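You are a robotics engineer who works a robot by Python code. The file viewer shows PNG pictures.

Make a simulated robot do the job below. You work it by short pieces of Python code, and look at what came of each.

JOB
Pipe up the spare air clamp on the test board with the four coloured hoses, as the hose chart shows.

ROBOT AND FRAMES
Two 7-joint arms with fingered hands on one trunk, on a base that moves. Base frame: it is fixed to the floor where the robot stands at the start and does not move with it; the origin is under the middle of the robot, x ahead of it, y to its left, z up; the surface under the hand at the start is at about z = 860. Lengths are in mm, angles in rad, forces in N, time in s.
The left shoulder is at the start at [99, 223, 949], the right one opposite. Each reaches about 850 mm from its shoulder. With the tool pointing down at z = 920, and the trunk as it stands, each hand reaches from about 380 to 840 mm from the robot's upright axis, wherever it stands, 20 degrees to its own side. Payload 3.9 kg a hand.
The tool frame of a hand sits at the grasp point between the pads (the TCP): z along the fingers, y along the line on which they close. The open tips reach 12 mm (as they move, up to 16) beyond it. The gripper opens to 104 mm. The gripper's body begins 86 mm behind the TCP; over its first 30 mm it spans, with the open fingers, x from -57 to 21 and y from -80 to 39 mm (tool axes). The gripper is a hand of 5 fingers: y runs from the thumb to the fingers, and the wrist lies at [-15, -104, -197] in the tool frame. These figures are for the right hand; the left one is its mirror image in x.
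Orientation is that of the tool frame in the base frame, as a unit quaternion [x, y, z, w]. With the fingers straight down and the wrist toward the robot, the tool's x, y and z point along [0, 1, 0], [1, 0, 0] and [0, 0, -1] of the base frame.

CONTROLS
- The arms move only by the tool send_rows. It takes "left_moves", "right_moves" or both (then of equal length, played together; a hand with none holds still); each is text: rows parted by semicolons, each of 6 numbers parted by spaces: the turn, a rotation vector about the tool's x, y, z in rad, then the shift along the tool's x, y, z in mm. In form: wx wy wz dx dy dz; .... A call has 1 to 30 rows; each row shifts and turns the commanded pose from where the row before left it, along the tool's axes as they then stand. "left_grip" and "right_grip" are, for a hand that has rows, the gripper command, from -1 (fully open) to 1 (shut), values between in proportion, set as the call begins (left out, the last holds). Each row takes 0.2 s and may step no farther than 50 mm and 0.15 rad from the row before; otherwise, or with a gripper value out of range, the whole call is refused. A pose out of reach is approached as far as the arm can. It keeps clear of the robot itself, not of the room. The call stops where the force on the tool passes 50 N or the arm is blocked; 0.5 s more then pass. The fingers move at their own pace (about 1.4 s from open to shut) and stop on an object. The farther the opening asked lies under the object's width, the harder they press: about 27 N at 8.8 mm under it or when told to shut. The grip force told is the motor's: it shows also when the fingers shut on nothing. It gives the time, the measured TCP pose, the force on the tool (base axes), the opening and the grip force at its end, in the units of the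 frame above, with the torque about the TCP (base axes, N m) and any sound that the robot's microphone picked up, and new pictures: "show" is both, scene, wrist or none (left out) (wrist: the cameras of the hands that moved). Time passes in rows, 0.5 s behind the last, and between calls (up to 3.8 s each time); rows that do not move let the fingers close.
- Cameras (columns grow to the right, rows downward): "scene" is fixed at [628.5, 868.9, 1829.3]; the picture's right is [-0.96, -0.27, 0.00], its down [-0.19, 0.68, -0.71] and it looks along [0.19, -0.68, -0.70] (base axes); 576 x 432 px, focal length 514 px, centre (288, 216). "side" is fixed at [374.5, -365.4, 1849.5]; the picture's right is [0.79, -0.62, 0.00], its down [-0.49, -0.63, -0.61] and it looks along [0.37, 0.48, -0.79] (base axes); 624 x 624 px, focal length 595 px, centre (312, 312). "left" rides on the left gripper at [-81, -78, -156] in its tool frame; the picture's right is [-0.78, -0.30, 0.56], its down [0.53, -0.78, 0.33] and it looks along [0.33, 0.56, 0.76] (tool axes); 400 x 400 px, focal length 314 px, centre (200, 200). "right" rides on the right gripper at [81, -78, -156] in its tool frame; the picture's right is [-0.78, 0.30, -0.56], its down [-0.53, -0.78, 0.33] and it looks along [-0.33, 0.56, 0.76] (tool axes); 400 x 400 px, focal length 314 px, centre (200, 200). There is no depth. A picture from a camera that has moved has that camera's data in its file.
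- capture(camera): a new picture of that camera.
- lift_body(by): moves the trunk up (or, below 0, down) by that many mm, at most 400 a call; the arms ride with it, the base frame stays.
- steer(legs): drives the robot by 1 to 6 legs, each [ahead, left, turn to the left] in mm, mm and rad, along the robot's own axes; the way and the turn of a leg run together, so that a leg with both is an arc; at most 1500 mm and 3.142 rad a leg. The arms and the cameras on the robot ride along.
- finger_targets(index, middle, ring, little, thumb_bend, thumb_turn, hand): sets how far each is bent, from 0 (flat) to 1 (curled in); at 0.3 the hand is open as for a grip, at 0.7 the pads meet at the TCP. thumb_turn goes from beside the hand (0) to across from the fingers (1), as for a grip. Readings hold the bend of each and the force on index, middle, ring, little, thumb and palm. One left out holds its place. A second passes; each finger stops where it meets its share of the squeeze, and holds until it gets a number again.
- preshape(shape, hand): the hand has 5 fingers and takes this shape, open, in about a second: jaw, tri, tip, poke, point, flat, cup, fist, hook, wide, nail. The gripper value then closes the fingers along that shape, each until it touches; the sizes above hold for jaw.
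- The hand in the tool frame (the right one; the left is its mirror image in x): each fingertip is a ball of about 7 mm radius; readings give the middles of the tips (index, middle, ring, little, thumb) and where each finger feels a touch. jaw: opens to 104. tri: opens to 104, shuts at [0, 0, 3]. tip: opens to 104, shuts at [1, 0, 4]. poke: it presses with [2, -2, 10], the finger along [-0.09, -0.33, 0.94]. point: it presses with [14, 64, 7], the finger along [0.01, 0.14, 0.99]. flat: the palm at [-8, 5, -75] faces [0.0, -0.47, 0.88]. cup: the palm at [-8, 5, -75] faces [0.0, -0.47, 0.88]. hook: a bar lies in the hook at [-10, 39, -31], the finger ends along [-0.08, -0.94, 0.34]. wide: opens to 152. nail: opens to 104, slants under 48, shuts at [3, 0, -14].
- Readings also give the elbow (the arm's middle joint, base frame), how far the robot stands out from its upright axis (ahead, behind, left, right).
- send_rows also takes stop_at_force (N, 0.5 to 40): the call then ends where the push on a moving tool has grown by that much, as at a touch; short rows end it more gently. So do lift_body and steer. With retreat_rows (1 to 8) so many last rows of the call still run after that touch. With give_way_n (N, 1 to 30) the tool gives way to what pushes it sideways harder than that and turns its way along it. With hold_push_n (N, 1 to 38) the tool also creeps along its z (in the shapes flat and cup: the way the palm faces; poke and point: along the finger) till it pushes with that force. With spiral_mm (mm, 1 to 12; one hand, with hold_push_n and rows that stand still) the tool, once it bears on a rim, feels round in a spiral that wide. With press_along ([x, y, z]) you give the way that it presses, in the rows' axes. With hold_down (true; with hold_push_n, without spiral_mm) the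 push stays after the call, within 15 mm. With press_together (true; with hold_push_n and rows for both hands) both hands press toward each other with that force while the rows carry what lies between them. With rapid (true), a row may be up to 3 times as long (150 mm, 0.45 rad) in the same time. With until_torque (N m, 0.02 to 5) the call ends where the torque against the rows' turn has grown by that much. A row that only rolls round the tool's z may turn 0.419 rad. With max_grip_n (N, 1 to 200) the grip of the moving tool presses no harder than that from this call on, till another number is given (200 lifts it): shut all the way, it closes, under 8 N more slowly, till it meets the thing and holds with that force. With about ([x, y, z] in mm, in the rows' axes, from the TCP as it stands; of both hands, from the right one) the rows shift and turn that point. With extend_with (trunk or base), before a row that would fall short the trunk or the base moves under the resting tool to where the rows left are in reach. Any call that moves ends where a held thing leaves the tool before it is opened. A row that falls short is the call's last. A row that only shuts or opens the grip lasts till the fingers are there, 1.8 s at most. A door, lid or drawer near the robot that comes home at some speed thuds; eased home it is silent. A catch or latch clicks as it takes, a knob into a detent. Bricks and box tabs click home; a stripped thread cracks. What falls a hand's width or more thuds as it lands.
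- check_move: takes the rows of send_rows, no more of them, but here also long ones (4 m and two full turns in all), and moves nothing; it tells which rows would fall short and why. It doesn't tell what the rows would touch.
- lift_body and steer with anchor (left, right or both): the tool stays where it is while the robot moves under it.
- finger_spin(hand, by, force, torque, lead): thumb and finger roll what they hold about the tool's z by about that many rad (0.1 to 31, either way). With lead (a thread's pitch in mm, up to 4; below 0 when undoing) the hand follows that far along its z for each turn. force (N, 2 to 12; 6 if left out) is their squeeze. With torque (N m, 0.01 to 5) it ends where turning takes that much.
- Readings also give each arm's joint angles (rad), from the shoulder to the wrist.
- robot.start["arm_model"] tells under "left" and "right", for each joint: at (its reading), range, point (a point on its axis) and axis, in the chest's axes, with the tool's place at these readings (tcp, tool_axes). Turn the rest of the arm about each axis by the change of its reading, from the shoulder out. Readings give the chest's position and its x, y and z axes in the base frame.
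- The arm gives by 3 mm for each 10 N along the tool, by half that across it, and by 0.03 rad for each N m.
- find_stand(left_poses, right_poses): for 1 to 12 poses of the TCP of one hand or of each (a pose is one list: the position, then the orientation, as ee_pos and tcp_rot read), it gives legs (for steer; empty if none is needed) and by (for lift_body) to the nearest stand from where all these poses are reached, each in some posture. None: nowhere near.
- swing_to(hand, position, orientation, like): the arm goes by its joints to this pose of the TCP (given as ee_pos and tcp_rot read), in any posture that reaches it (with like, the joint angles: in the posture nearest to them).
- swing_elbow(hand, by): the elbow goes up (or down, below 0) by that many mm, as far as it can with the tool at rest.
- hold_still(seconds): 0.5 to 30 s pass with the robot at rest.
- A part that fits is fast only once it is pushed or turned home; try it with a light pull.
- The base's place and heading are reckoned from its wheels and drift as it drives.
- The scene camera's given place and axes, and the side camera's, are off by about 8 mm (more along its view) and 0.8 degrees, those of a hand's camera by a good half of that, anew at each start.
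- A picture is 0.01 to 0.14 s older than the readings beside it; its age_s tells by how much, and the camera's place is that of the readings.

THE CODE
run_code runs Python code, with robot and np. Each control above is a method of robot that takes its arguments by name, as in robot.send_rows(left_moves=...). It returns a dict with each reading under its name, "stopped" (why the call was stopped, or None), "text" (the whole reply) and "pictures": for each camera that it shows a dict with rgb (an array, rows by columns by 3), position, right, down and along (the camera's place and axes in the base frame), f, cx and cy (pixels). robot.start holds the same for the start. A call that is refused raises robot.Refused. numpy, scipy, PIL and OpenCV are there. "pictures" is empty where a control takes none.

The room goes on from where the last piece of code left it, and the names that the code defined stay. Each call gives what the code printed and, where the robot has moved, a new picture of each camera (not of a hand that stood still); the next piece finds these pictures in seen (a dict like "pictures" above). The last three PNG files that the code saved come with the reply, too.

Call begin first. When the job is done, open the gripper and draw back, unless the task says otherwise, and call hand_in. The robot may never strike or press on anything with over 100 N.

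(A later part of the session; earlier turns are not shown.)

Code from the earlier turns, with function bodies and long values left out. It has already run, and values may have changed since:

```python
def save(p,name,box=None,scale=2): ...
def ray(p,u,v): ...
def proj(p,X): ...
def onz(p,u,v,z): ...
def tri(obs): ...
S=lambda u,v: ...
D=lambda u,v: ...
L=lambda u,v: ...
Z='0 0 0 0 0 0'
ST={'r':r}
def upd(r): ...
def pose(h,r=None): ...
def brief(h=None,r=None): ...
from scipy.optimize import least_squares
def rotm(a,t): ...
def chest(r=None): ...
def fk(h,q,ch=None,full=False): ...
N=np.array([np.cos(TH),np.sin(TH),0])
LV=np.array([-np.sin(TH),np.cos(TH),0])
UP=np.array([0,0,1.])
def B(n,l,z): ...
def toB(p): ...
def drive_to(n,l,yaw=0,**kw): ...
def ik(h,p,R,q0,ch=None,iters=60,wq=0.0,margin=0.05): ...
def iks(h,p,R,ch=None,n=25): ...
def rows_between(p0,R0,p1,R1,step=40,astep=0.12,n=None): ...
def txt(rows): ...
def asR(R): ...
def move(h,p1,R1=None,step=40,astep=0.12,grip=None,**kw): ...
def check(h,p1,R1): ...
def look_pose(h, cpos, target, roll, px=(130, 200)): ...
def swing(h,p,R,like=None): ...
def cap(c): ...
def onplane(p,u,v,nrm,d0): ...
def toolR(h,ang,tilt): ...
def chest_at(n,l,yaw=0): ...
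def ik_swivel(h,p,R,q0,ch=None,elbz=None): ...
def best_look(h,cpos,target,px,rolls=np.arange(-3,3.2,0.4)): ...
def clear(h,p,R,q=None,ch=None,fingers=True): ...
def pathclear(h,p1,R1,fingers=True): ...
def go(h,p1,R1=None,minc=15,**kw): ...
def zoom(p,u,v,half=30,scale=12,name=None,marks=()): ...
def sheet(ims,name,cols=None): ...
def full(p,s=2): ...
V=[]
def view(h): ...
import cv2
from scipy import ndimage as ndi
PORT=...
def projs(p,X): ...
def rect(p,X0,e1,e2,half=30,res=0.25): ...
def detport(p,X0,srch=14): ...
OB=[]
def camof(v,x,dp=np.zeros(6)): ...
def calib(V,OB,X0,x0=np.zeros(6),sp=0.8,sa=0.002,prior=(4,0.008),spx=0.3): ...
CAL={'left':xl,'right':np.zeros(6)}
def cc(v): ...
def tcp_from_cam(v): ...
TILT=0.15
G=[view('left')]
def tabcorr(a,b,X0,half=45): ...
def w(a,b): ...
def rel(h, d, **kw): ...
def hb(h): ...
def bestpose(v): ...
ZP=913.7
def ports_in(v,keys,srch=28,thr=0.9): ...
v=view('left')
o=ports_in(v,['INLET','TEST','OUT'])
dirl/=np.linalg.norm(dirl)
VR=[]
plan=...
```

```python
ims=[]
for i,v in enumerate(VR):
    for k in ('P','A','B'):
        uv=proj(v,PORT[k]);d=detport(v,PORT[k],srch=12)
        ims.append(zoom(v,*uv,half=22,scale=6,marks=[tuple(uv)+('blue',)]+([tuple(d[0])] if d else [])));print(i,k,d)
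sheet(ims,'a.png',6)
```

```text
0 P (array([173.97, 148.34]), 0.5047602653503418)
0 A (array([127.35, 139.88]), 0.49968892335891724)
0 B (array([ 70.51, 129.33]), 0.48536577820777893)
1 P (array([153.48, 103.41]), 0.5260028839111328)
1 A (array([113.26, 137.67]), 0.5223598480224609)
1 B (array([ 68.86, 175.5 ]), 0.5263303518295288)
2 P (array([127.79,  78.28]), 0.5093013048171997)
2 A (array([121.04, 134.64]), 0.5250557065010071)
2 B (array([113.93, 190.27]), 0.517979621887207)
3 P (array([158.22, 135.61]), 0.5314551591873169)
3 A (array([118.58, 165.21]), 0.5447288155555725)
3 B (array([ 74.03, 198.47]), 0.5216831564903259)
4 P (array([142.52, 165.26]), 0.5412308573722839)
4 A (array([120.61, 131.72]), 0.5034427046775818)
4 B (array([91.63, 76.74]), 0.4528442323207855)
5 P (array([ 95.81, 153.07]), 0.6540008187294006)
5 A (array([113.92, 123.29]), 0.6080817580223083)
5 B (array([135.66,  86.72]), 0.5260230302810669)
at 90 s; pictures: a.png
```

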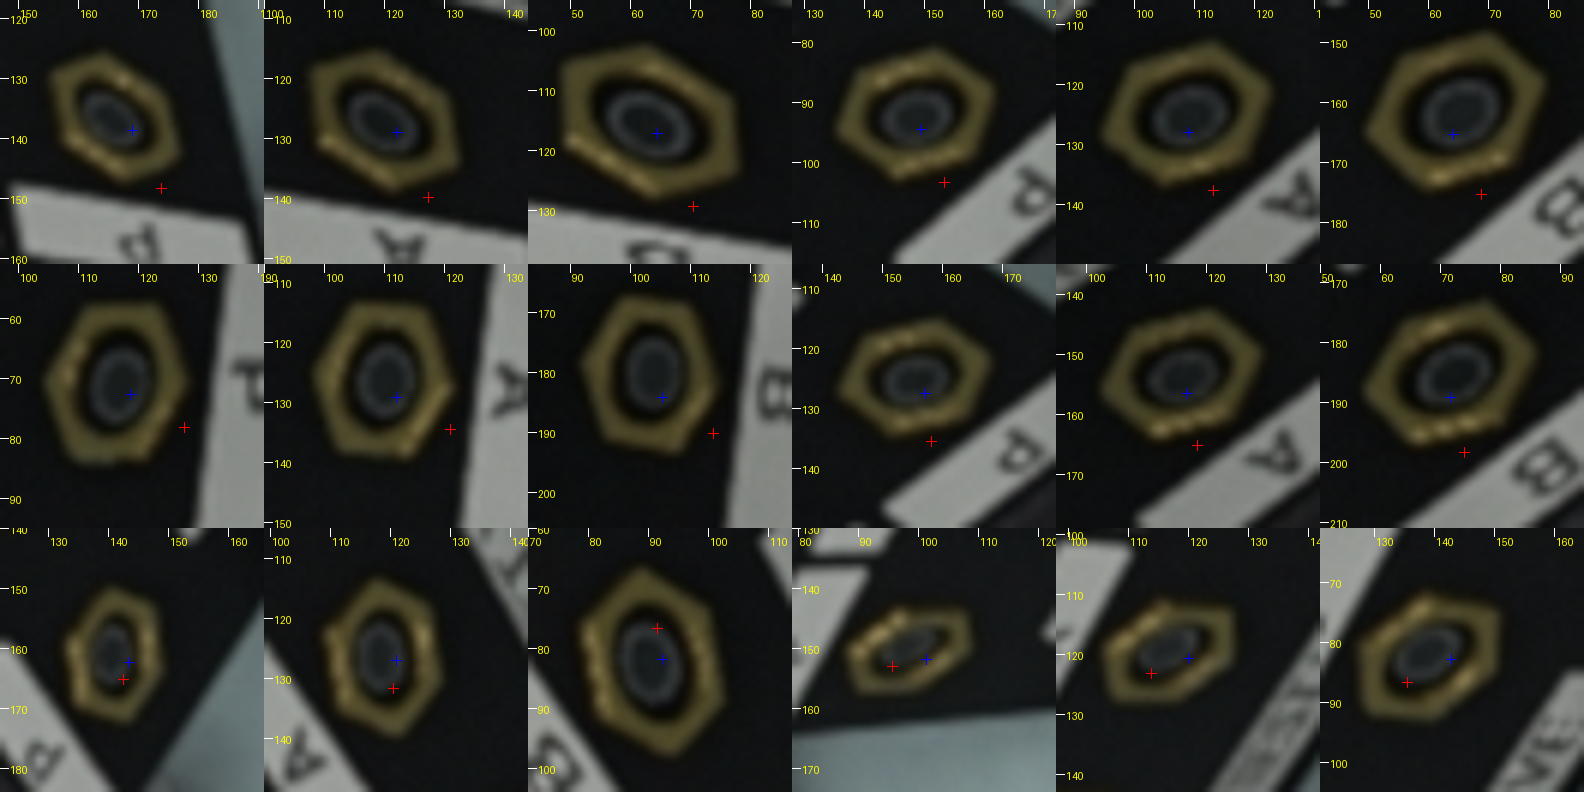

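```python
def detport(p,X0,srch=20):
    uv=proj(p,X0)
    if (uv<8).any() or (uv>392).any() or (X0-p['position'])@p['along']<0: return None
    im,g=rect(p,X0,-LV,-UP,half=srch+16);f=im.astype(np.float32)
    ye=np.clip((f[...,0]+f[...,1])/2-f[...,2],0,35)
    k=np.arange(-15,15.01,0.25);rr=np.hypot(*np.meshgrid(k,k))
    t=ndi.gaussian_filter(((rr>7.6)&(rr<11.3)).astype(np.float32),3)
    m=cv2.matchTemplate(ye,t,cv2.TM_CCOEFF_NORMED);off=len(k)//2;gg=g[off:off+m.shape[0]]
    m[np.hypot(*np.meshgrid(gg,gg))>srch]=-1
    i,j=np.unravel_index(m.argmax(),m.shape);s1=float(m.max());X=X0-gg[j]*LV-gg[i]*UP
    im,g=rect(p,X,-LV,-UP,half=9,res=0.125);gr=im.astype(np.float32)[...,2]
    k=np.arange(-6.5,6.51,0.125);rr=np.hypot(*np.meshgrid(k,k));mask=(rr<6.4).astype(np.float32);best=(-1,X)
    for t in ((rr>4)*1.0,(rr<5)*0.6+((rr>3.8)&(rr<5))*0.6):
        t=ndi.gaussian_filter(t.astype(np.float32),6)
        m=np.nan_to_num(cv2.matchTemplate(gr,t,cv2.TM_CCOEFF_NORMED,mask=mask),nan=0,posinf=0,neginf=0);off=len(k)//2;gg=g[off:off+m.shape[0]]
        i,j=np.unravel_index(m.argmax(),m.shape)
        if m.max()>best[0]:best=(float(m.max()),X-gg[j]*LV-gg[i]*UP)
    return proj(p,best[1]),min(best[0],s1+0.25)
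ims=[];OBR=[]
for i,v in enumerate(VR):
    for k in ('P','A','B','OUT','TEST'):
        d=detport(v,PORT[k],srch=18)
        if d and d[1]>0.8: ims.append(zoom(v,*d[0],half=18,scale=6,marks=[tuple(d[0])]));OBR.append((i,k,d[0],d[1]))
print([(o[0],o[1],round(o[3],2)) for o in OBR])
sheet(ims,'a.png',7)
xr,XR,dp=calib(VR,OBR,PORT,sp=0.45,sa=0.0008,spx=0.2)
```

```text
[(0, 'P', 0.84), (1, 'P', 0.86), (1, 'A', 0.87), (1, 'B', 0.86), (2, 'P', 0.89), (2, 'A', 0.89), (2, 'B', 0.93), (3, 'P', 0.85), (3, 'A', 0.9), (3, 'OUT', 0.95), (3, 'TEST', 0.94), (4, 'P', 0.82), (4, 'A', 0.92), (4, 'B', 0.89), (4, 'OUT', 0.84), (5, 'B', 0.86)]
code16:27: RuntimeWarning: invalid value encountered in sqrt
  sd=np.sqrt(np.diag(np.linalg.inv(s.jac.T@s.jac)))
cost 12.663214213412557 dof 17 cam [ 0.57  1.66 -2.04] [-0.22  0.34  0.13] sd [1.43 1.62 3.29] [0.27 0.24 0.4 ] px rms 0.05368333658555019
A [906.91 489.29 915.28] [1.97 0.38 1.76]
B [907.01 440.38 914.93] [1.74 0.62 1.71]
OUT [907.27 712.76 916.27] [6.35 5.29 4.  ]
P [907.17 538.28 915.28] [2.27 0.92 1.85]
TEST [ 13430.84  20756.34 -10436.78] [nan nan nan]
at 90 s; pictures: a.png
```

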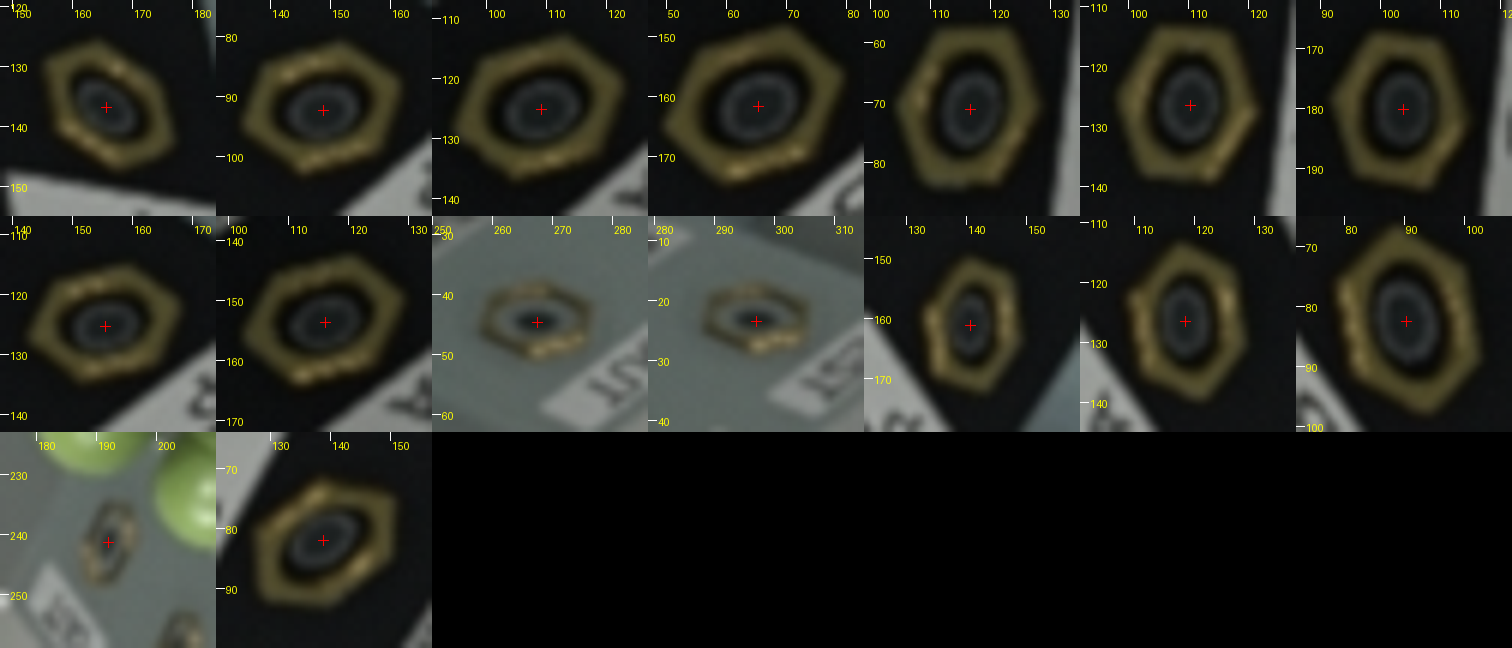

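```python
LOFF={'INLET':916.,'TEST':796.,'OUT':736.,'P':555.,'A':505.,'B':455.,'OPEN':126.,'SHUT':6.}
DB=[]  # (view, stand id, {port:uv})
def addobs(v,sid,keys=LOFF,srch=20,thr=0.72,pred=None,show=None):
    o={};c=cc(v)
    for k in keys:
        X=(pred or PORT)[k];dv=X-c['position'];dv/=np.linalg.norm(dv)
        if dv@N<0.25: continue
        d=detport(c,X,srch)
        if d and d[1]>thr:
            o[k]=d[0]
            if show is not None: show.append(zoom(v,*d[0],half=16,scale=5,marks=[tuple(d[0])]))
    DB.append((v,sid,o));return o
def portpos(st,k,L=None,z=None):
    l=(L or LOFF)[k]-500
    return B(908+st[0]-np.sin(st[2])*l,484+st[1]+np.cos(st[2])*l,z or ZP)
def joint(DB,sp=0.5,sa=0.0008,spx=0.2):
    global ZP
    DB=[d for d in DB if d[2]]
    sids=sorted({d[1] for d in DB});ks=[k for k in LOFF if k!='OUT'];nv=len(DB)
    def un(x):
        L=dict(LOFF);L.update({k:x[13+i] for i,k in enumerate(ks)});b=13+len(ks)
        return {'left':x[:6],'right':x[6:12]},x[12],L,x[b:b+3*len(sids)].reshape(-1,3),x[b+3*len(sids):].reshape(-1,6)
    def f(x):
        ca,z,L,S_,dp=un(x);res=[]
        for i,(v,sid,o) in enumerate(DB):
            c=camof(v,ca[v['h']],dp[i])
            for k,uv in o.items():res.append((proj(c,portpos(S_[sids.index(sid)],k,L,z))-uv)/spx)
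        return np.r_[np.concatenate(res),(dp[:,:3]/sp).ravel(),(dp[:,3:]/sa).ravel(),x[:3]/2.5,x[3:6]/0.005,x[6:9]/2.5,x[9:12]/0.005,[(L[k]-LOFF[k])/5 for k in ks],S_[:,2]/0.02]
    x0=np.r_[CAL['left'],CAL['right'],ZP,[LOFF[k] for k in ks],np.zeros(3*len(sids)+6*nv)]
    s=least_squares(f,x0,x_scale='jac',loss='soft_l1',f_scale=2,max_nfev=30)
    sd=np.sqrt(np.diag(np.linalg.inv(s.jac.T@s.jac)));ca,z,L,S_,dp=un(s.x);no=sum(len(d[2]) for d in DB)
    print('cost',2*s.cost,'nobs',no,'max res',np.abs(s.fun[:2*no]).max()*spx)
    for h,o in (('left',0),('right',6)):print(h,ca[h][:3],np.degrees(ca[h][3:]),'sd',sd[o:o+3],np.degrees(sd[o+3:o+6]))
    print('z',z,sd[12],{k:round(v,1) for k,v in L.items()});print(dict(zip(sids,S_*[1,1,57.3])))
    return ca,z,L,dict(zip(sids,S_))
CAL['right']=xr;sh=[]
for i,w in enumerate(V): DB.append((w,0,{k:uv for j,k,uv,_ in OB if j==i}))
for w in G: addobs(w,1,['P','A','B'],show=sh)
for w in VR: addobs(w,2,['P','A','B'],show=sh)
DB[-3][2].update({k:uv for j,k,uv,_ in OBR if j==3 and k in('OUT','TEST')})
vl=view('left');addobs(vl,2,['INLET','TEST','OUT'],show=sh)
sheet(sh,'a.png',10)
ca,z,L,SS=joint(DB)
save(vl,'b.png',(240,200,360,320),8)
```

```text
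cost 37.98031461995285 nobs 50 max res 0.14852742215009584
left [1.85 1.71 0.21] [ 0.04  0.1  -0.13] sd [0.78 0.91 1.23] [0.17 0.11 0.12]
right [ 1.27  2.89 -5.05] [-0.02  0.39  0.13] sd [1.03 1.01 1.51] [0.17 0.16 0.12]
z 913.4610023912467 0.6565529888551288 {'INLET': np.float64(916.1), 'TEST': np.float64(796.0), 'OUT': 736.0, 'P': np.float64(556.2), 'A': np.float64(506.3), 'B': np.float64(456.4), 'OPEN': np.float64(126.0), 'SHUT': np.float64(6.0)}
{0: array([ 1.14,  2.96, -0.1 ]), 1: array([-0.59,  2.52, -0.44]), 2: array([ 0.57, -0.03, -0.25])}
at 90 s; pictures: a.png, b.png
```

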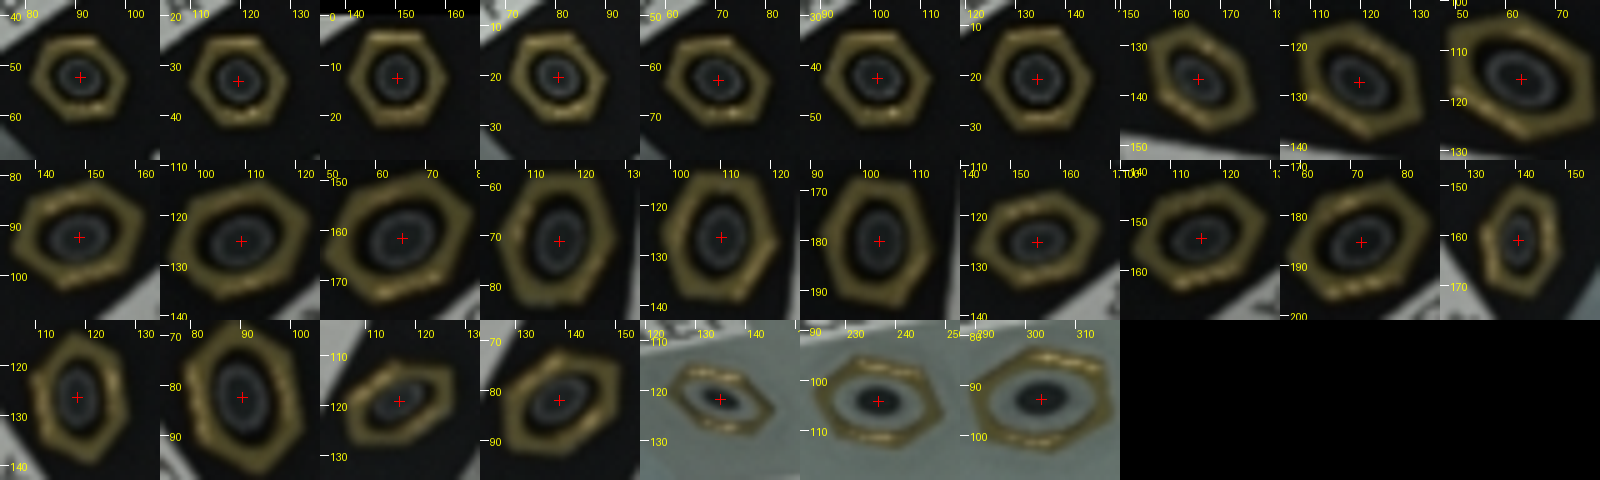

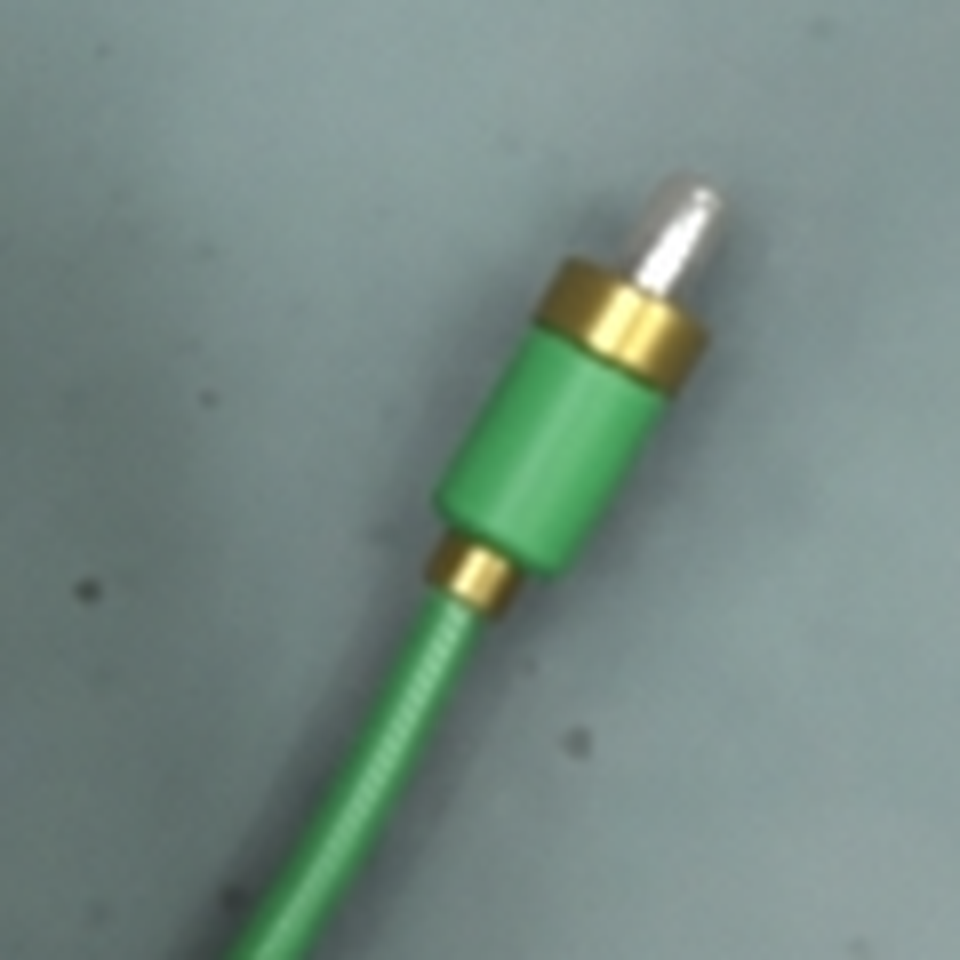

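```python
from scipy.optimize import minimize
CAL.update(ca);ZP=z;LOFF.update(L)
for k in LOFF:PORT[k]=portpos(SS[2],k)
ZT=862.5
DIM={'green':dict(sn=13.5,sc=21.3,ss=41.3,sf=48,rn=3.5,rc=7.55,rs=7.05,rf=3.9,rh=2.7)}
for k in('red','blue','yellow'):DIM[k]=dict(DIM['green'])
def parts(col):
    d=DIM[col]
    return [([(d['sf'],d['rh']),(d['sf']+6,d['rh'])],1),([(d['ss'],d['rf']),(d['sf'],d['rf'])],2),([(d['sc'],d['rs']),(d['ss']-0.8,d['rs']),(d['ss'],d['rs']-0.8)],1),([(d['sn'],d['rc']-0.3),(d['sn']+0.3,d['rc']),(d['sc'],d['rc'])],2),([(0,1.5),(1,2.8),(2.5,d['rn']),(d['sn'],d['rn'])],3)]
CA=np.linspace(0,2*np.pi,24,endpoint=False)
def hulls(c,tip,a,col):
    e1=np.cross(a,UP);e1/=np.linalg.norm(e1);e2=np.cross(a,e1);ring=np.cos(CA)[:,None]*e1+np.sin(CA)[:,None]*e2
    sc=(tip-c['position'])@a;out=[]
    for prof,lab in parts(col):
        uv=projs(c,np.vstack([tip-a*s+ring*r for s,r in prof]))
        ds=max(prof[0][0]-sc,sc-prof[-1][0],0)
        out.append((ds,cv2.convexHull(uv.astype(np.float32))[:,0,:],lab))
    return sorted(out,key=lambda t:-t[0])
def render(c,tip,a,col,box,ss=4):
    im=np.zeros(((box[3]-box[1])*ss,(box[2]-box[0])*ss),np.uint8)
    for _,h,lab in hulls(c,tip,a,col):cv2.fillConvexPoly(im,np.round(((h-box[:2])*ss-0.5)*16).astype(np.int32),lab,shift=4)
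    sz=(box[2]-box[0],box[3]-box[1])
    return [cv2.GaussianBlur(cv2.resize((im==l).astype(np.float32),sz,interpolation=cv2.INTER_AREA),(0,0),0.7) for l in (1,2)]
def masks(rgb,col):
    f=rgb.astype(np.float32);R,G,B_=f[...,0],f[...,1],f[...,2];S_=R+G+B_+30
    sg=lambda x,w:1/(1+np.exp(-np.clip(x/w,-20,20)))
    brass=sg((R-B_)/S_-0.085,0.02)*sg((R-G)/S_+0.015,0.012)*sg(0.16-(R-G)/S_,0.02)
    lime=sg((R-B_)/S_-0.04,0.015)*sg((G-R)/S_-0.03,0.012)
    if col=='green':m=sg((G-(R+B_)/2)/S_-0.115,0.02)*(1-lime)*(1-brass)
    elif col=='red':m=sg((R-G)/S_-0.16,0.03)
    elif col=='blue':m=sg((B_-R)/S_-0.16,0.03)
    else:m=brass*1.0
    dark=sg(0.04-(f.max(2)-f.min(2))/S_,0.008)*sg(75-G,6)
    return m,brass,np.clip(lime+dark,0,1)
def avec(yaw,pit): return (np.cos(yaw)*N+np.sin(yaw)*LV)*np.cos(pit)+UP*np.sin(pit)
def fitplug(cams,col,mid,yaw,pit=0.06,prior=None,name=None,wide=True):
    # mid = point on the axis 30 mm behind the tip
    data=[]
    for c in cams:
        uv=proj(c,mid);r=int(42*314/np.linalg.norm(mid-c['position']))+4
        box=np.array([max(0,int(uv[0])-r),max(0,int(uv[1])-r),min(400,int(uv[0])+r),min(400,int(uv[1])+r)])
        m,b,oc=masks(c['rgb'][box[1]:box[3],box[0]:box[2]],col)
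        data.append([c,box,m,b,1-np.clip(cv2.dilate(oc,np.ones((3,3))),0,1)])
    def cost(x,bl):
        a=avec(x[3]/30,x[4]/30);M=mid+x[:3];t=0
        for c,box,m,b,w in data:
            m1,b1=render(c,M+30*a,a,col,box)
            if col=='yellow': e=[(m1+b1-m)*w]
            else: e=[(m1-m)*w,(b1-b)*w]
            t+=sum((((cv2.GaussianBlur(q,(0,0),bl) if bl else q))**2).sum() for q in e)
        return t+(prior(M,a) if prior else 0)
    x=np.array([0,0,0,yaw*30,pit*30])
    for bl,st in (((4,3.),) if wide else ())+((1.5,1.),(0,0.5),(0,0.3)):
        x=minimize(cost,x,args=(bl,),method='Nelder-Mead',options=dict(initial_simplex=np.vstack([x,x+np.eye(5)*st]),xatol=0.03,fatol=0.02,maxfev=500)).x
    a=avec(x[3]/30,x[4]/30);M=mid+x[:3]
    print('fit mid',toB(M),'yaw %.1f pitch %.1f'%(np.degrees(x[3]/30),np.degrees(x[4]/30)),'tip',toB(M+30*a),'cost %.0f'%cost(x,0))
    if name: sheet([overlay(c,M,a,col) for c in cams],name)
    return M,a
def overlay(c,M,a,col,marks=(),half=45,scale=7):
    from PIL import ImageDraw
    uv=proj(c,M+10*a);im=zoom(c,*uv,half=half,scale=scale,marks=marks);d=ImageDraw.Draw(im);o=np.round(uv)-half
    for _,h,lab in hulls(c,M+30*a,a,col):
        q=[tuple(t) for t in (h-o)*scale];d.line(q+q[:1],fill='magenta')
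    return im
def ontable(col): return lambda M,a:4*((M[2]-ZT-DIM[col]['rs']-0.8)/0.7)**2+4*((a[2]-0.06)/0.05)**2
c=cc(vl);M0=onz(c,240+545/8,200+460/8,870);T0=onz(c,240+705/8,200+180/8,871);yw=np.arctan2((T0-M0)@LV,(T0-M0)@N)
M,a=fitplug([c,cc(VR[-1])],'green',M0,yw,prior=ontable('green'),name='a.png')
fitplug([cc(w) for w in G],'green',B(547,384,871),np.radians(-83),name='b.png')
```

```text
fit mid [780.78 717.08 869.53] yaw -26.8 pitch 4.1 tip [807.48 703.57 871.66] cost 252
fit mid [546.73 384.3  870.57] yaw -79.5 pitch -4.7 tip [552.16 354.9  868.1 ] cost 2011
at 90 s; pictures: a.png, b.png
```

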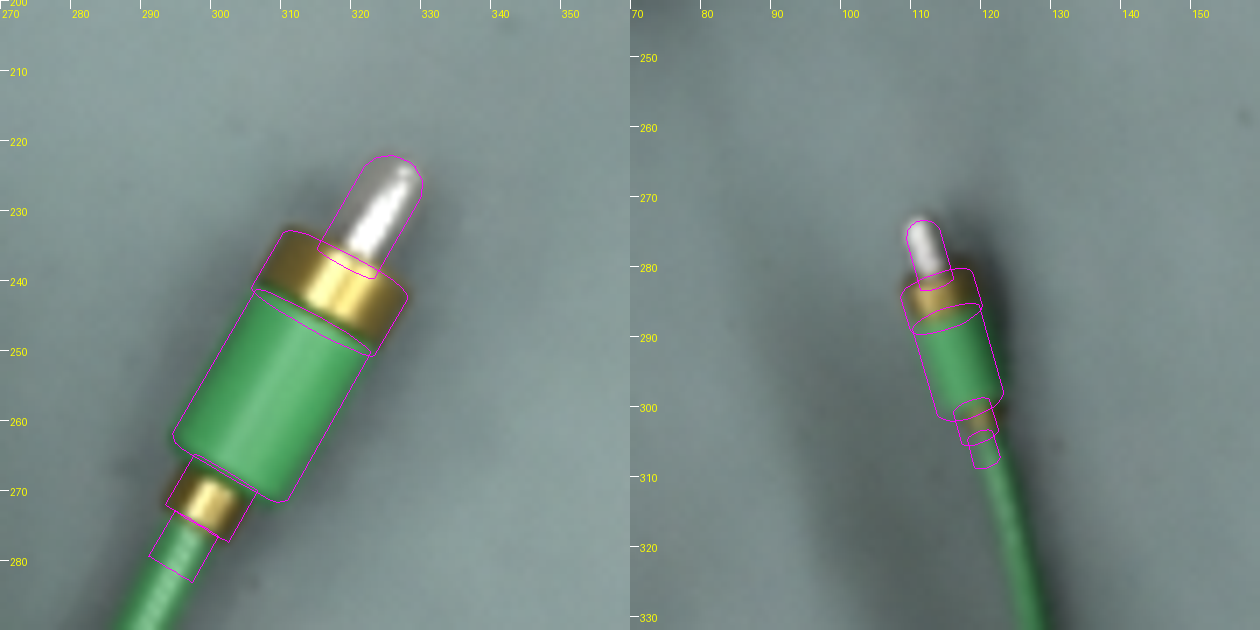

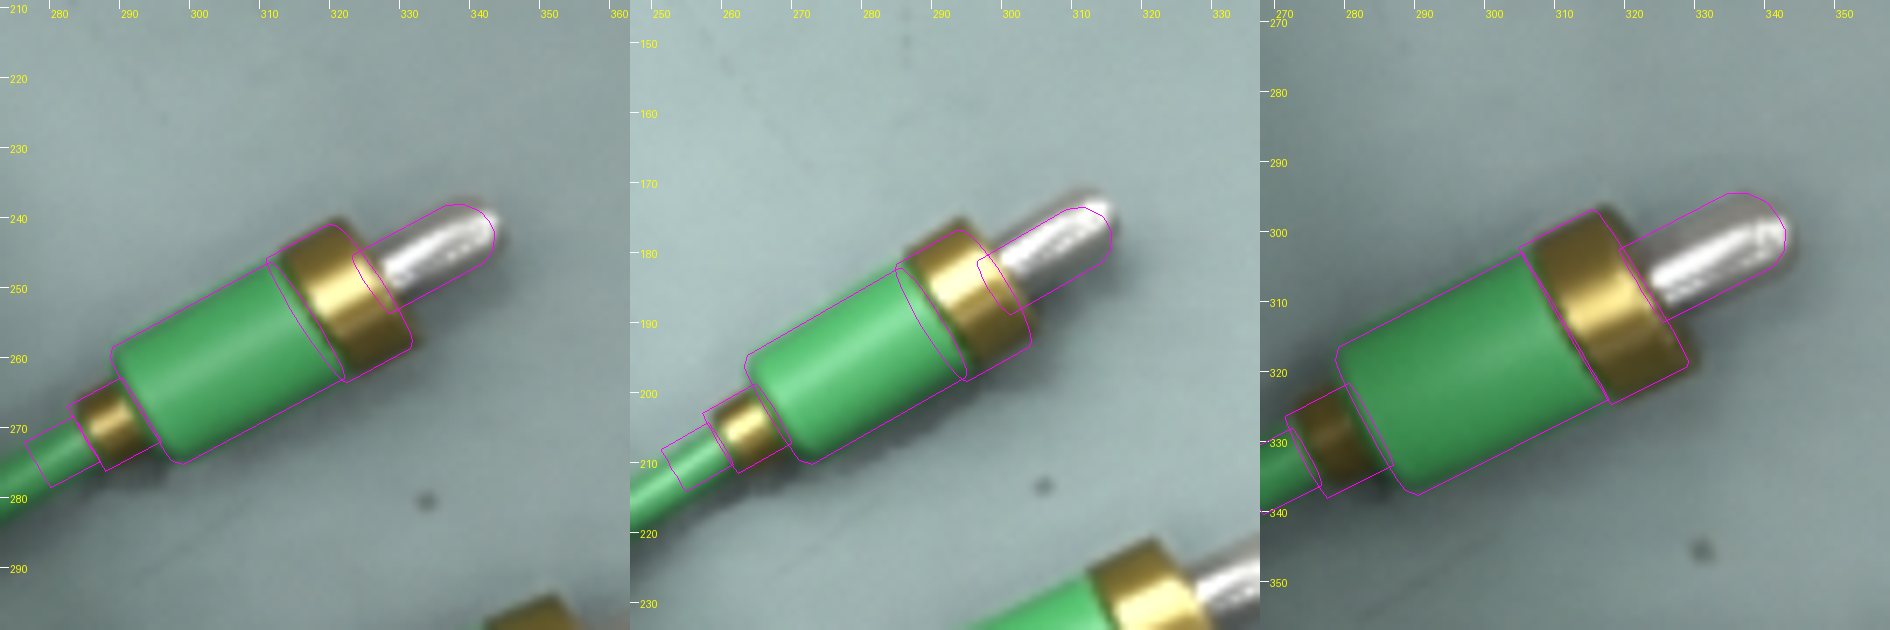

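```python
def fine(h,p,R=None):
    v=view(h);pp,RR=bestpose(v)
    if R is None:
        if np.linalg.norm(p-pp)>0.3: rel(h,p-pp)
    else:
        upd(robot.send_rows(**{h+'_moves':txt(rows_between(pp,RR,p,asR(R)))}))
    return v
def hover(h,M,yaw,tilt=None,back=0.5,dz=22,grip=0.57,minc=3):
    tilt=TILT if tilt is None else tilt
    R=toolR(h,yaw,tilt);Pg=M-avec(yaw,0)*back
    go(h,Pg+[0,0,4.5+dz],R,grip=grip,minc=minc)
    return Pg,R
def descend(h,Pg,R,up=1.0):
    fine(h,Pg+[0,0,13],R)
    r=rel(h,[0,0,-12],step=1.5,stop_at_force=1.5);hb(h)
    rel(h,[0,0,up])
def tipinfo(h):
    r=ST['r'];t=np.array(r[h+'_fingertips'])[[0,1,4]]
    print('t',r['time'],'w',r[h+'_gripper_width'],'gf',r[h+'_grip_force'],'ff',np.array(r[h+'_finger forces'])[[0,1,4]],'tips',t.ravel(),'touch',[x for x in r.get(h+'_touch',[]) if x])
rel('left',[0,0,0],grip=0.57)
yaw=np.arctan2(a@LV,a@N)
p,R=pose('left');Pg=M-a*0.5
print(check('left',Pg+[0,0,5],toolR('left',yaw,TILT)))
go('left',Pg+[0,0,60],toolR('left',yaw,TILT))
Pg,R=hover('left',M,yaw)
v=view('left');M,a=fitplug([cc(v),cc(vl),cc(VR[-1])],'green',M,yaw,prior=ontable('green'),name='a.png',wide=False)
yaw=np.arctan2(a@LV,a@N)
descend('left',M-a*0.5,toolR('left',yaw,TILT))
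upd(robot.send_rows(left_moves=';'.join([Z]*5),left_grip=1.0,max_grip_n=12));tipinfo('left')
rel('left',[0,0,6],step=3);tipinfo('left');ims=[zoom(view('left'),212,255,half=45,scale=5)]
for i in range(5):
    r=upd(robot.hold_still(seconds=4));tipinfo('left');ims.append(zoom(view('left'),212,255,half=45,scale=5))
    if r['stopped']:print(r['stopped']);break
sheet(ims,'b.png',3)
```

```text
every row is in reach
left fingertips at the last pose, as now bent (base frame): [[1011.0, 381.0, 873.0], [999.0, 394.0, 870.0], [964.0, 396.0, 927.0], [955.0, 404.0, 932.0], [977.0, 363.0, 873.0]]
fit mid [780.61 717.13 869.52] yaw -26.5 pitch 4.0 tip [807.39 703.76 871.62] cost 250
STOPPED stopped in row 8 (left hand): the force on the tool changed by as much as was asked; the commanded pose now lies on the row's line, as far along as the tool got
left B [780.32 715.07 873.8 ] F [ 0.32  0.56 -0.2 ] w 20.8 gf 0.0 ff [0.1, 0.3, 0.1, 0.0, 0.1, 0.1] []
t 98.2 w 8.8 gf 12.1 ff [ 5.5  5.5 10.7] tips [ -8.4  12.5   4.    8.6  12.2   4.5   0.  -12.5   3.6] touch [[-8.7, 6.6, 4.9], [9.7, 7.4, 4.6], [0.1, -7.8, 4.8]]
t 98.9 w 8.8 gf 12.2 ff [ 5.6  5.6 10.7] tips [ -8.4  12.5   4.    8.6  12.2   4.5   0.  -12.5   3.6] touch [[-9.2, 6.8, 4.8], [8.7, 7.0, 4.1], [0.3, -8.0, 5.1]]
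t 102.9 w 8.7 gf 11.9 ff [ 5.6  5.3 10.3] tips [ -8.4  12.5   4.    8.6  12.2   4.5   0.  -12.5   3.6] touch [[-8.5, 7.2, 4.8], [9.1, 7.2, 3.7], [-0.1, -7.9, 4.9]]
t 106.9 w 7.9 gf 11.8 ff [ 4.8  5.3 10. ] tips [ -8.7  11.    3.8   9.3  10.7   4.    0.5 -12.4   2.9] touch [[-8.7, 6.2, 5.5], [8.9, 7.2, 5.8], [0.3, -8.1, 5.1]]
t 110.9 w 7.9 gf 11.7 ff [ 5.3  5.4 10.6] tips [ -8.7  11.    3.8   9.2  12.1   3.9   0.2 -13.5   3.5] touch [[-9.0, 5.8, 5.4], [8.4, 7.0, 4.7], [-0.1, -8.4, 4.6]]
t 114.9 w 7.9 gf 11.4 ff [ 5.3  5.5 10.4] tips [ -8.7  11.    3.8   9.2  12.1   3.9   0.2 -13.5   3.5] touch [[-9.3, 6.8, 5.0], [8.5, 7.8, 4.9], [-0.2, -8.5, 5.7]]
t 118.9 w 7.0 gf 12.2 ff [ 5.4  5.6 10.8] tips [ -8.7  11.    3.8   8.8  10.6   3.6   0.2 -13.5   3.5] touch [[-8.4, 6.9, 5.0], [9.1, 6.9, 5.3], [0.2, -7.9, 4.4]]
at 119 s; pictures: scene, left, side, a.png, b.png
```

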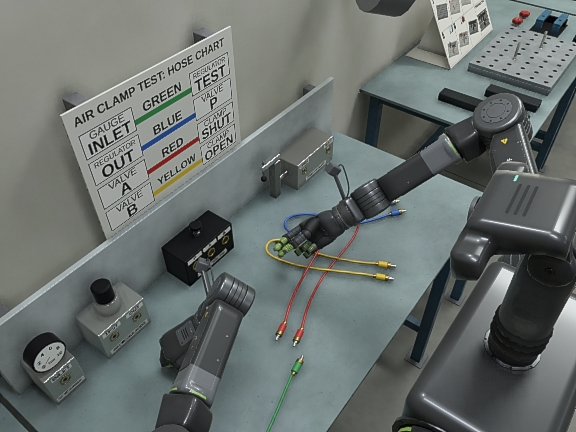

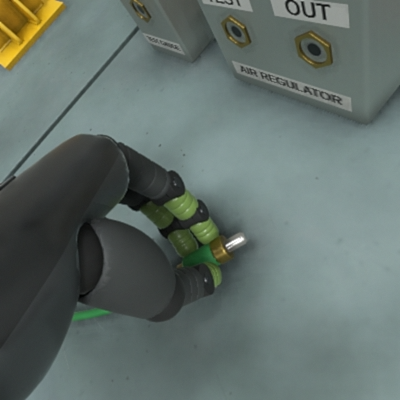

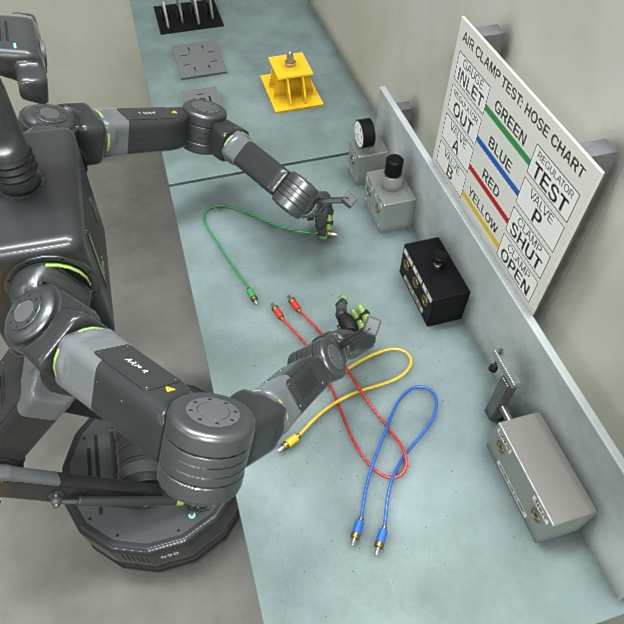

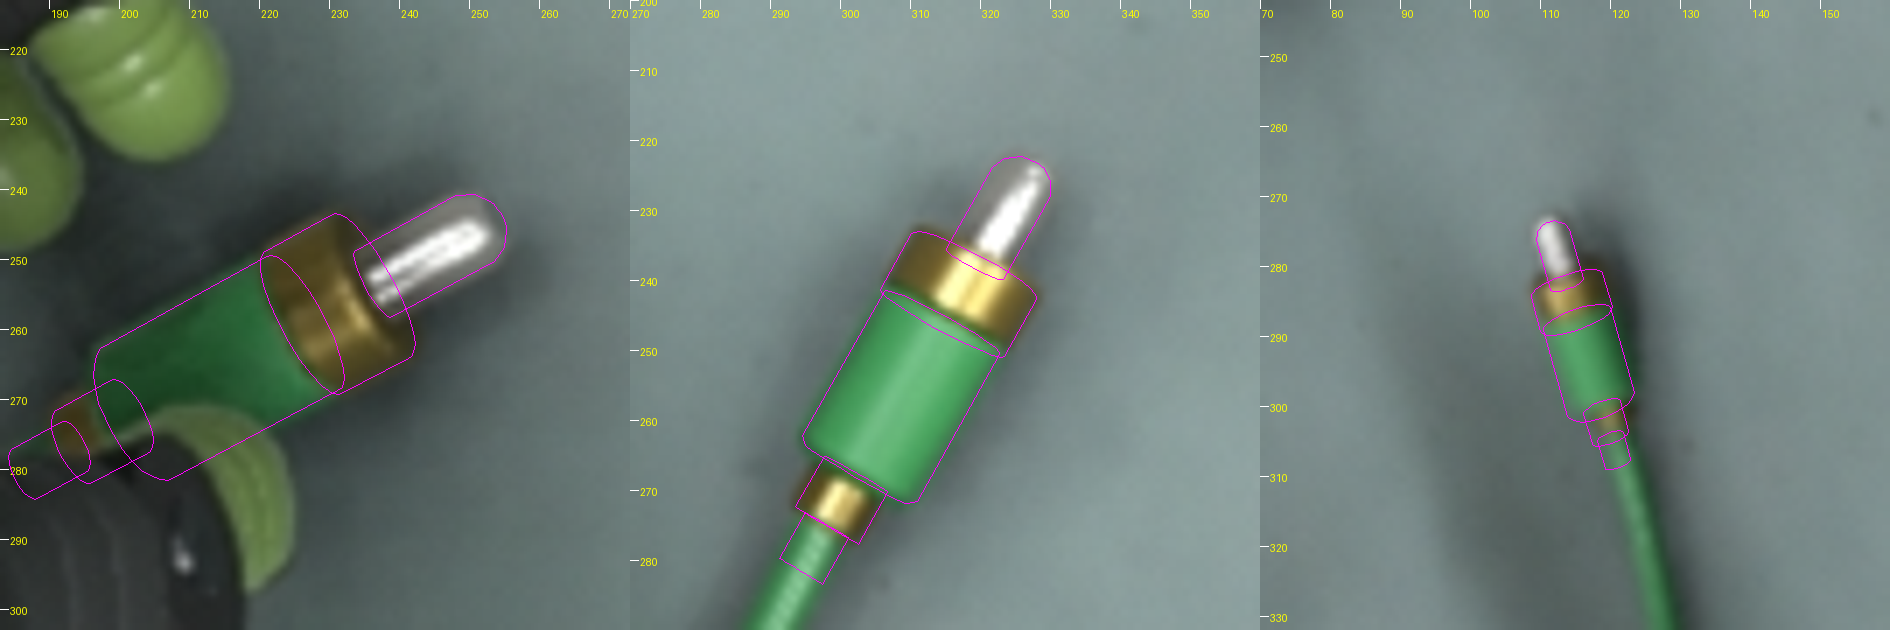

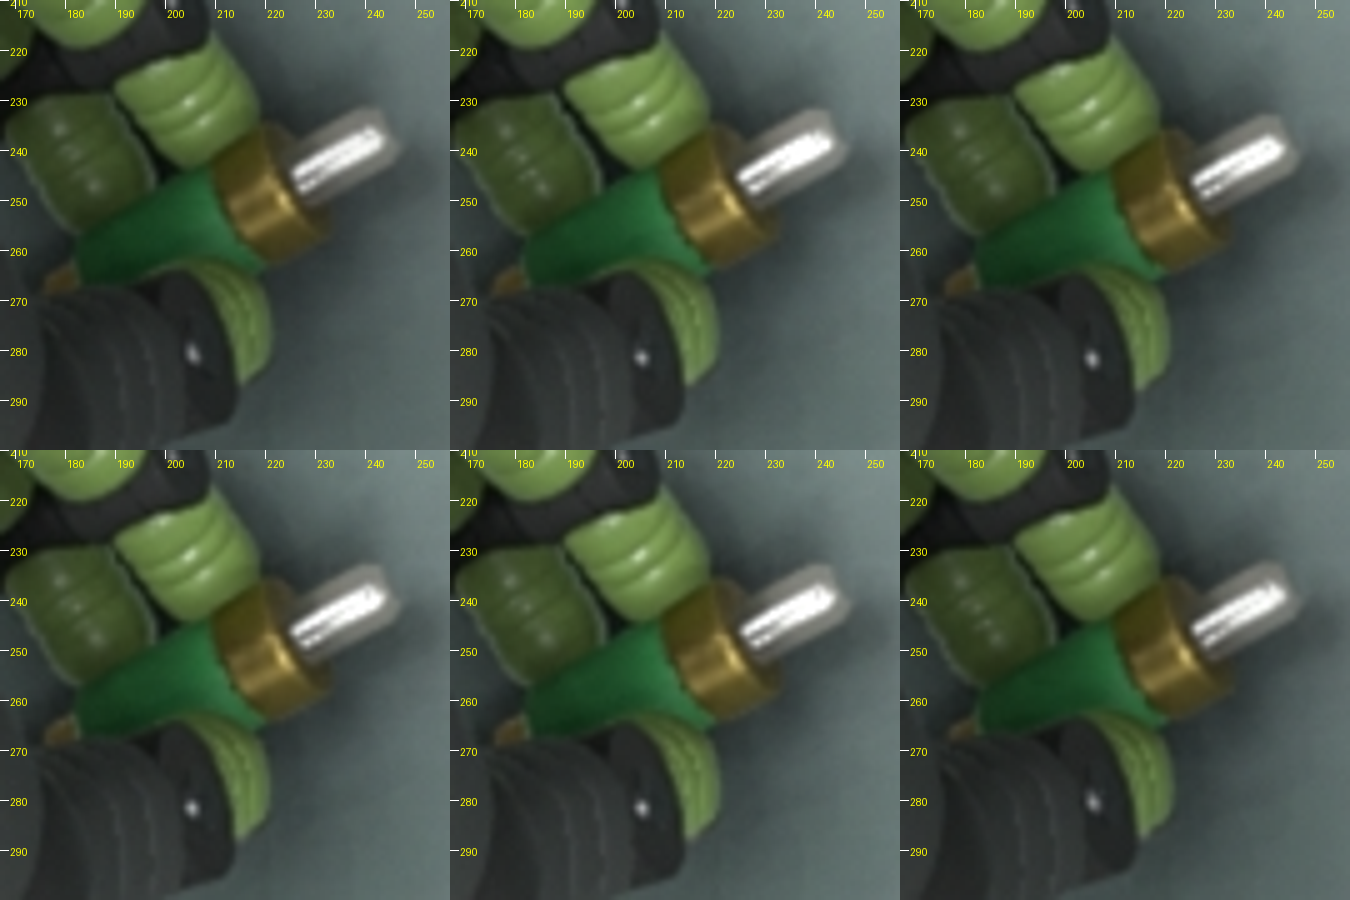

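```python
rel('left',[0,0,-6.5],step=3)
upd(robot.send_rows(left_moves=';'.join([Z]*3),left_grip=0.57));hb('left')
print(ST['r']['right_joint angles'])
for cp,px in (((830,640,1020),(70,150)),((790,660,1020),(70,130))):
    for roll in np.arange(-3,3.2,0.4):
        p,R=look_pose('right',B(*cp),PORT['INLET']-20*N,roll,px)
        s=iks('right',p,R,n=5)
        if s: print(round(roll,1),toB(p),clear('right',p,R,s[0][1]),round(s[0][0],2),s[0][1],check('right',p,R).split('\n')[0][:70])
```

```text
left B [779.52 715.72 873.3 ] F [ 0.14 -0.09  0.55] w 23.8 gf 0.0 ff [0.0, 0.0, 0.0, 0.1, 0.0, 0.0] []
[2.059, 0.991, -2.522, 1.963, -2.339, -0.026, -0.143]
-3.0 [ 811.09  831.36 1022.4 ] (94, 'h8', 'valve') 0.36 [ 1.62 -0.04 -1.9   1.03 -0.22  0.43 -0.56] right hand would fall short: row 8, 9, 10, 11, 12, 13 (row 8: the arm 
-2.6 [ 843.84  830.8  1039.6 ] (70, 'h4', 'regknob') 0.31 [ 1.49 -0.09 -1.57  0.83 -0.64  0.62 -0.  ] right hand would fall short: row 10, 11, 12, 13, 14, 15, 16 (row 10: t
-2.2 [ 879.99  824.15 1043.87] (41, 'h0', 'regknob') 0.17 [ 1.46 -0.23 -1.35  0.48 -0.73  0.82  0.27] right hand would fall short: row 12, 13, 14, 15, 16, 17, 18, 19 (row 1
1.0 [845.5  761.72 871.93] (-22, 'h3', 'table') 0.24 [ 1.1  -0.16 -0.99  0.44  1.9  -0.7   0.15] every row is in reach
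1.4 [812.47 774.   883.19] (-22, 'h3', 'table') 0.32 [ 1.32  0.   -1.86  0.81 -0.3   0.38 -2.68] every row is in reach
1.8 [787.79 789.17 906.21] (-15, 'h2', 'table') 0.45 [ 1.37  0.05 -1.86  1.02 -0.54  0.3  -2.02] every row is in reach
2.2 [775.36 804.81 937.34] (5, 'h2', 'table') 0.44 [ 1.42  0.06 -1.84  1.13  2.43 -0.29  1.75] right hand would fall short: row 10 (row 10: the arm would meet the ot
2.6 [777.13 818.47 971.68] (39, 'h2', 'table') 0.46 [ 1.27  0.06 -1.48  1.17 -1.31  0.52 -0.64] right hand would fall short: row 8, 9, 10 (row 8: the arm would meet t
3.0 [ 792.83  827.98 1003.81] (53, 'arm', 'table') 0.05 [ 0.83 -0.35 -0.41  1.12  0.93 -1.22  2.72] right hand would fall short: row 8, 9, 10, 11 (row 8: the arm would me
-3.0 [ 804.63  851.44 1030.89] (108, 'h0', 'dial') 0.36 [ 1.3  -0.04 -1.38  1.17 -1.65  0.45  0.44] right hand would fall short: row 8, 9, 10, 11, 12, 13 (row 8: the arm 
-2.6 [ 839.99  843.74 1046.86] (84, 'h0', 'regknob') 0.29 [ 1.7  -0.11 -1.97  1.03  0.12  0.2  -0.32] right hand would fall short: row 9, 10, 11, 12, 13, 14, 15, 16 (row 9:
-2.2 [ 876.72  829.21 1048.75] (51, 'h0', 'regknob') 0.28 [ 1.6  -0.12 -1.77  0.85 -0.37  0.31  0.38] right hand would fall short: row 12, 13, 14, 15, 16, 17, 18, 19, 20 (r
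-1.8 [ 909.04  810.15 1036.26] (16, 'h0', 'regknob') 0.14 [ 1.69 -0.23 -2.18  0.62 -2.65 -0.45 -2.86] right hand would fall short: row 14, 15, 16, 17, 18, 19, 20, 21, 22, 2
-1.4 [ 931.85  789.56 1011.35] (-17, 'h0', 'regknob') 0.09 [ 1.4  -0.31 -1.01  0.27  2.07 -0.66 -2.1 ] right hand would fall short: row 23, 24, 25, 26 (row 23: joint 3, 7 at
0.2 [888.02 750.16 881.28] (-25, 'h1', 'reg') 0.13 [ 1.29 -0.16 -1.65  0.39  2.73 -0.47 -0.72] every row is in reach
0.6 [852.11 758.95 867.25] (-14, 'h3', 'table') 0.3 [ 1.02 -0.1  -0.95  0.68  1.53 -0.56  0.17] every row is in reach
1.0 [815.66 774.31 867.5 ] (-22, 'h3', 'table') 0.44 [ 1.16  0.04 -1.51  0.9  -1.31  0.32 -2.34] every row is in reach
1.4 [784.44 793.79 881.98] (-22, 'h3', 'table') 0.46 [ 1.07  0.06 -1.38  1.07  1.41 -0.4   1.52] every row is in reach
1.8 [763.37 814.33 908.41] (-14, 'h2', 'table') 0.3 [ 1.48  0.   -2.06  1.19  2.56  0.    1.43] right hand would fall short: row 10 (row 10: the arm would meet the ot
2.2 [755.78 832.69 942.61] (8, 'h2', 'table') 0.45 [ 1.1   0.04 -1.39  1.26 -1.94  0.47 -0.53] right hand would fall short: row 9, 10, 11 (row 9: the arm would meet 
2.6 [762.88 845.96 979.19] (44, 'h2', 'table') 0.35 [ 1.61 -0.05 -2.03  1.28  0.83 -0.01 -2.2 ] right hand would fall short: row 7, 8, 9, 10, 11 (row 7: the arm would
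3.0 [ 783.53  852.04 1012.36] (86, 'h2', 'table') 0.05 [ 1.14 -0.05 -1.22  1.23  1.26 -0.58 -2.95] right hand would fall short: row 7, 8, 9, 10, 11 (row 7: the arm would
at 125 s; pictures: scene, left, side
```

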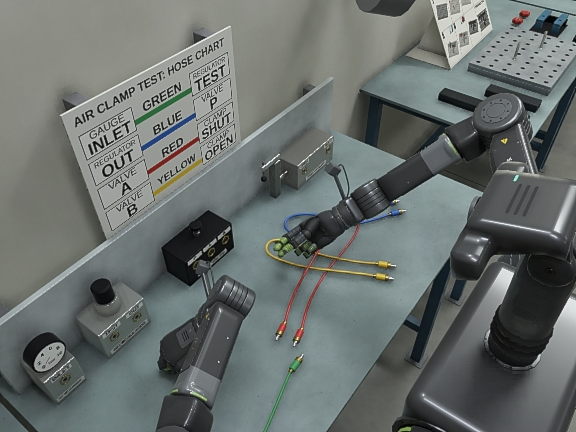

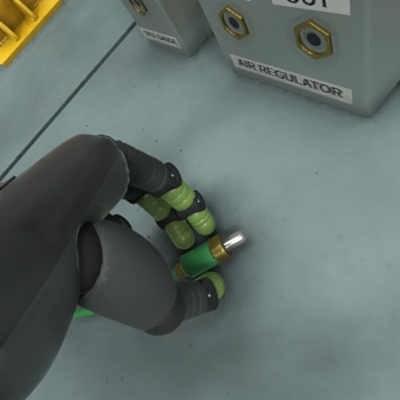

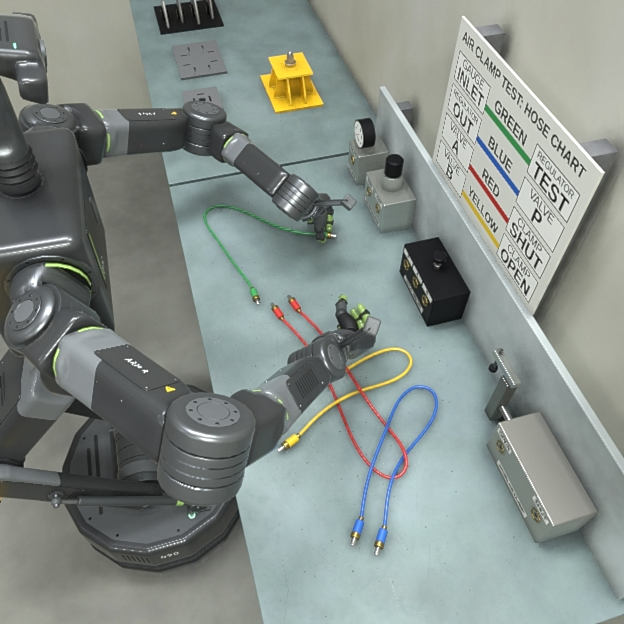

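```python
v=view('left');w=view('right');M,a=fitplug([cc(v),cc(w)],'green',M,yaw,prior=ontable('green'),wide=False)
yaw=np.arctan2(a@LV,a@N)
def descend(h,Pg,R,up=0.0):
    fine(h,Pg+[0,0,11],R)
    pp,_=bestpose(view(h));d=Pg-pp;rel(h,[d[0],d[1],ZT+14.5-pp[2]])
    r=rel(h,[0,0,-5],step=0.8,stop_at_force=2.0)
    pp,_=bestpose(view(h));print('down at',toB(pp),'want',toB(Pg));hb(h)
    if up: rel(h,[0,0,up])
descend('left',M-a*0.5,toolR('left',yaw,TILT))
upd(robot.send_rows(left_moves=';'.join([Z]*4),left_grip=1.0,max_grip_n=12));tipinfo('left')
v=view('left');w=view('right');M,a=fitplug([cc(v),cc(w)],'green',M,yaw,prior=ontable('green'),wide=False)
pp,RR=bestpose(v);print('in tool',RR.inv().apply(M-pp),RR.inv().apply(a)*100)
IH=(RR.inv().apply(M-pp),RR.inv().apply(a))
rel('left',[0,0,50],step=10);tipinfo('left')
def inhand(h,col,other=None,name='a.png',sz=1.0,sp=0.04):
    global IH
    v=view(h);pp,RR=tcp_from_cam(v);M0=pp+RR.apply(IH[0]);a0=RR.apply(IH[1]);zt=RR.apply([0,0,1.])
    pr=lambda M,a:4*(((M-M0)@zt)/sz)**2+4*(((a-a0)@zt)/sp)**2
    M,a=fitplug([cc(v)]+([cc(other)] if other else []),col,M0,np.arctan2(a0@LV,a0@N),np.arcsin(a0[2]),prior=pr,name=name,wide=False)
    IH=(RR.inv().apply(M-pp),RR.inv().apply(a));print('in tool',IH[0],IH[1]*100)
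    return v,M,a
v,M,a=inhand('left','green',view('right'))
```

```text
fit mid [781.26 714.28 870.46] yaw -25.6 pitch 2.3 tip [808.3  701.35 871.67] cost 61
down at [780.72 714.25 873.1 ] want [780.81 714.5  870.44]
left B [780.69 714.14 874.1 ] F [ 0.98 -0.04  1.3 ] w 23.6 gf 0.1 ff [0.0, 0.6, 0.1, 0.0, 0.1, 0.0] []
t 129.2 w 10.8 gf 11.9 ff [5.3 5.  9.8] tips [ -8.3  11.6   4.    9.1   9.9   3.9  -0.1 -13.8   1.7] touch [[-8.4, 5.8, 5.0], [9.1, 6.1, 3.8], [0.4, -8.8, 4.2]]
fit mid [777.96 710.97 870.34] yaw -24.2 pitch 3.4 tip [805.28 698.69 872.1 ] cost 49
in tool [ 1.54 -4.01  2.33] [-99.55   2.64   9.06]
t 130.6 w 10.4 gf 11.8 ff [ 5.1  5.2 10. ] tips [ -8.3  11.6   4.    9.1   9.9   3.9  -0.3 -13.9   3. ] touch [[-8.0, 5.6, 4.4], [8.5, 5.0, 4.5], [1.6, -8.9, 4.1]]
fit mid [778.17 710.81 919.65] yaw -23.7 pitch 3.3 tip [805.6  698.78 921.39] cost 59
in tool [ 2.08 -4.13  2.63] [-99.53   3.44   9.11]
at 131 s; pictures: scene, left, side, a.png
```

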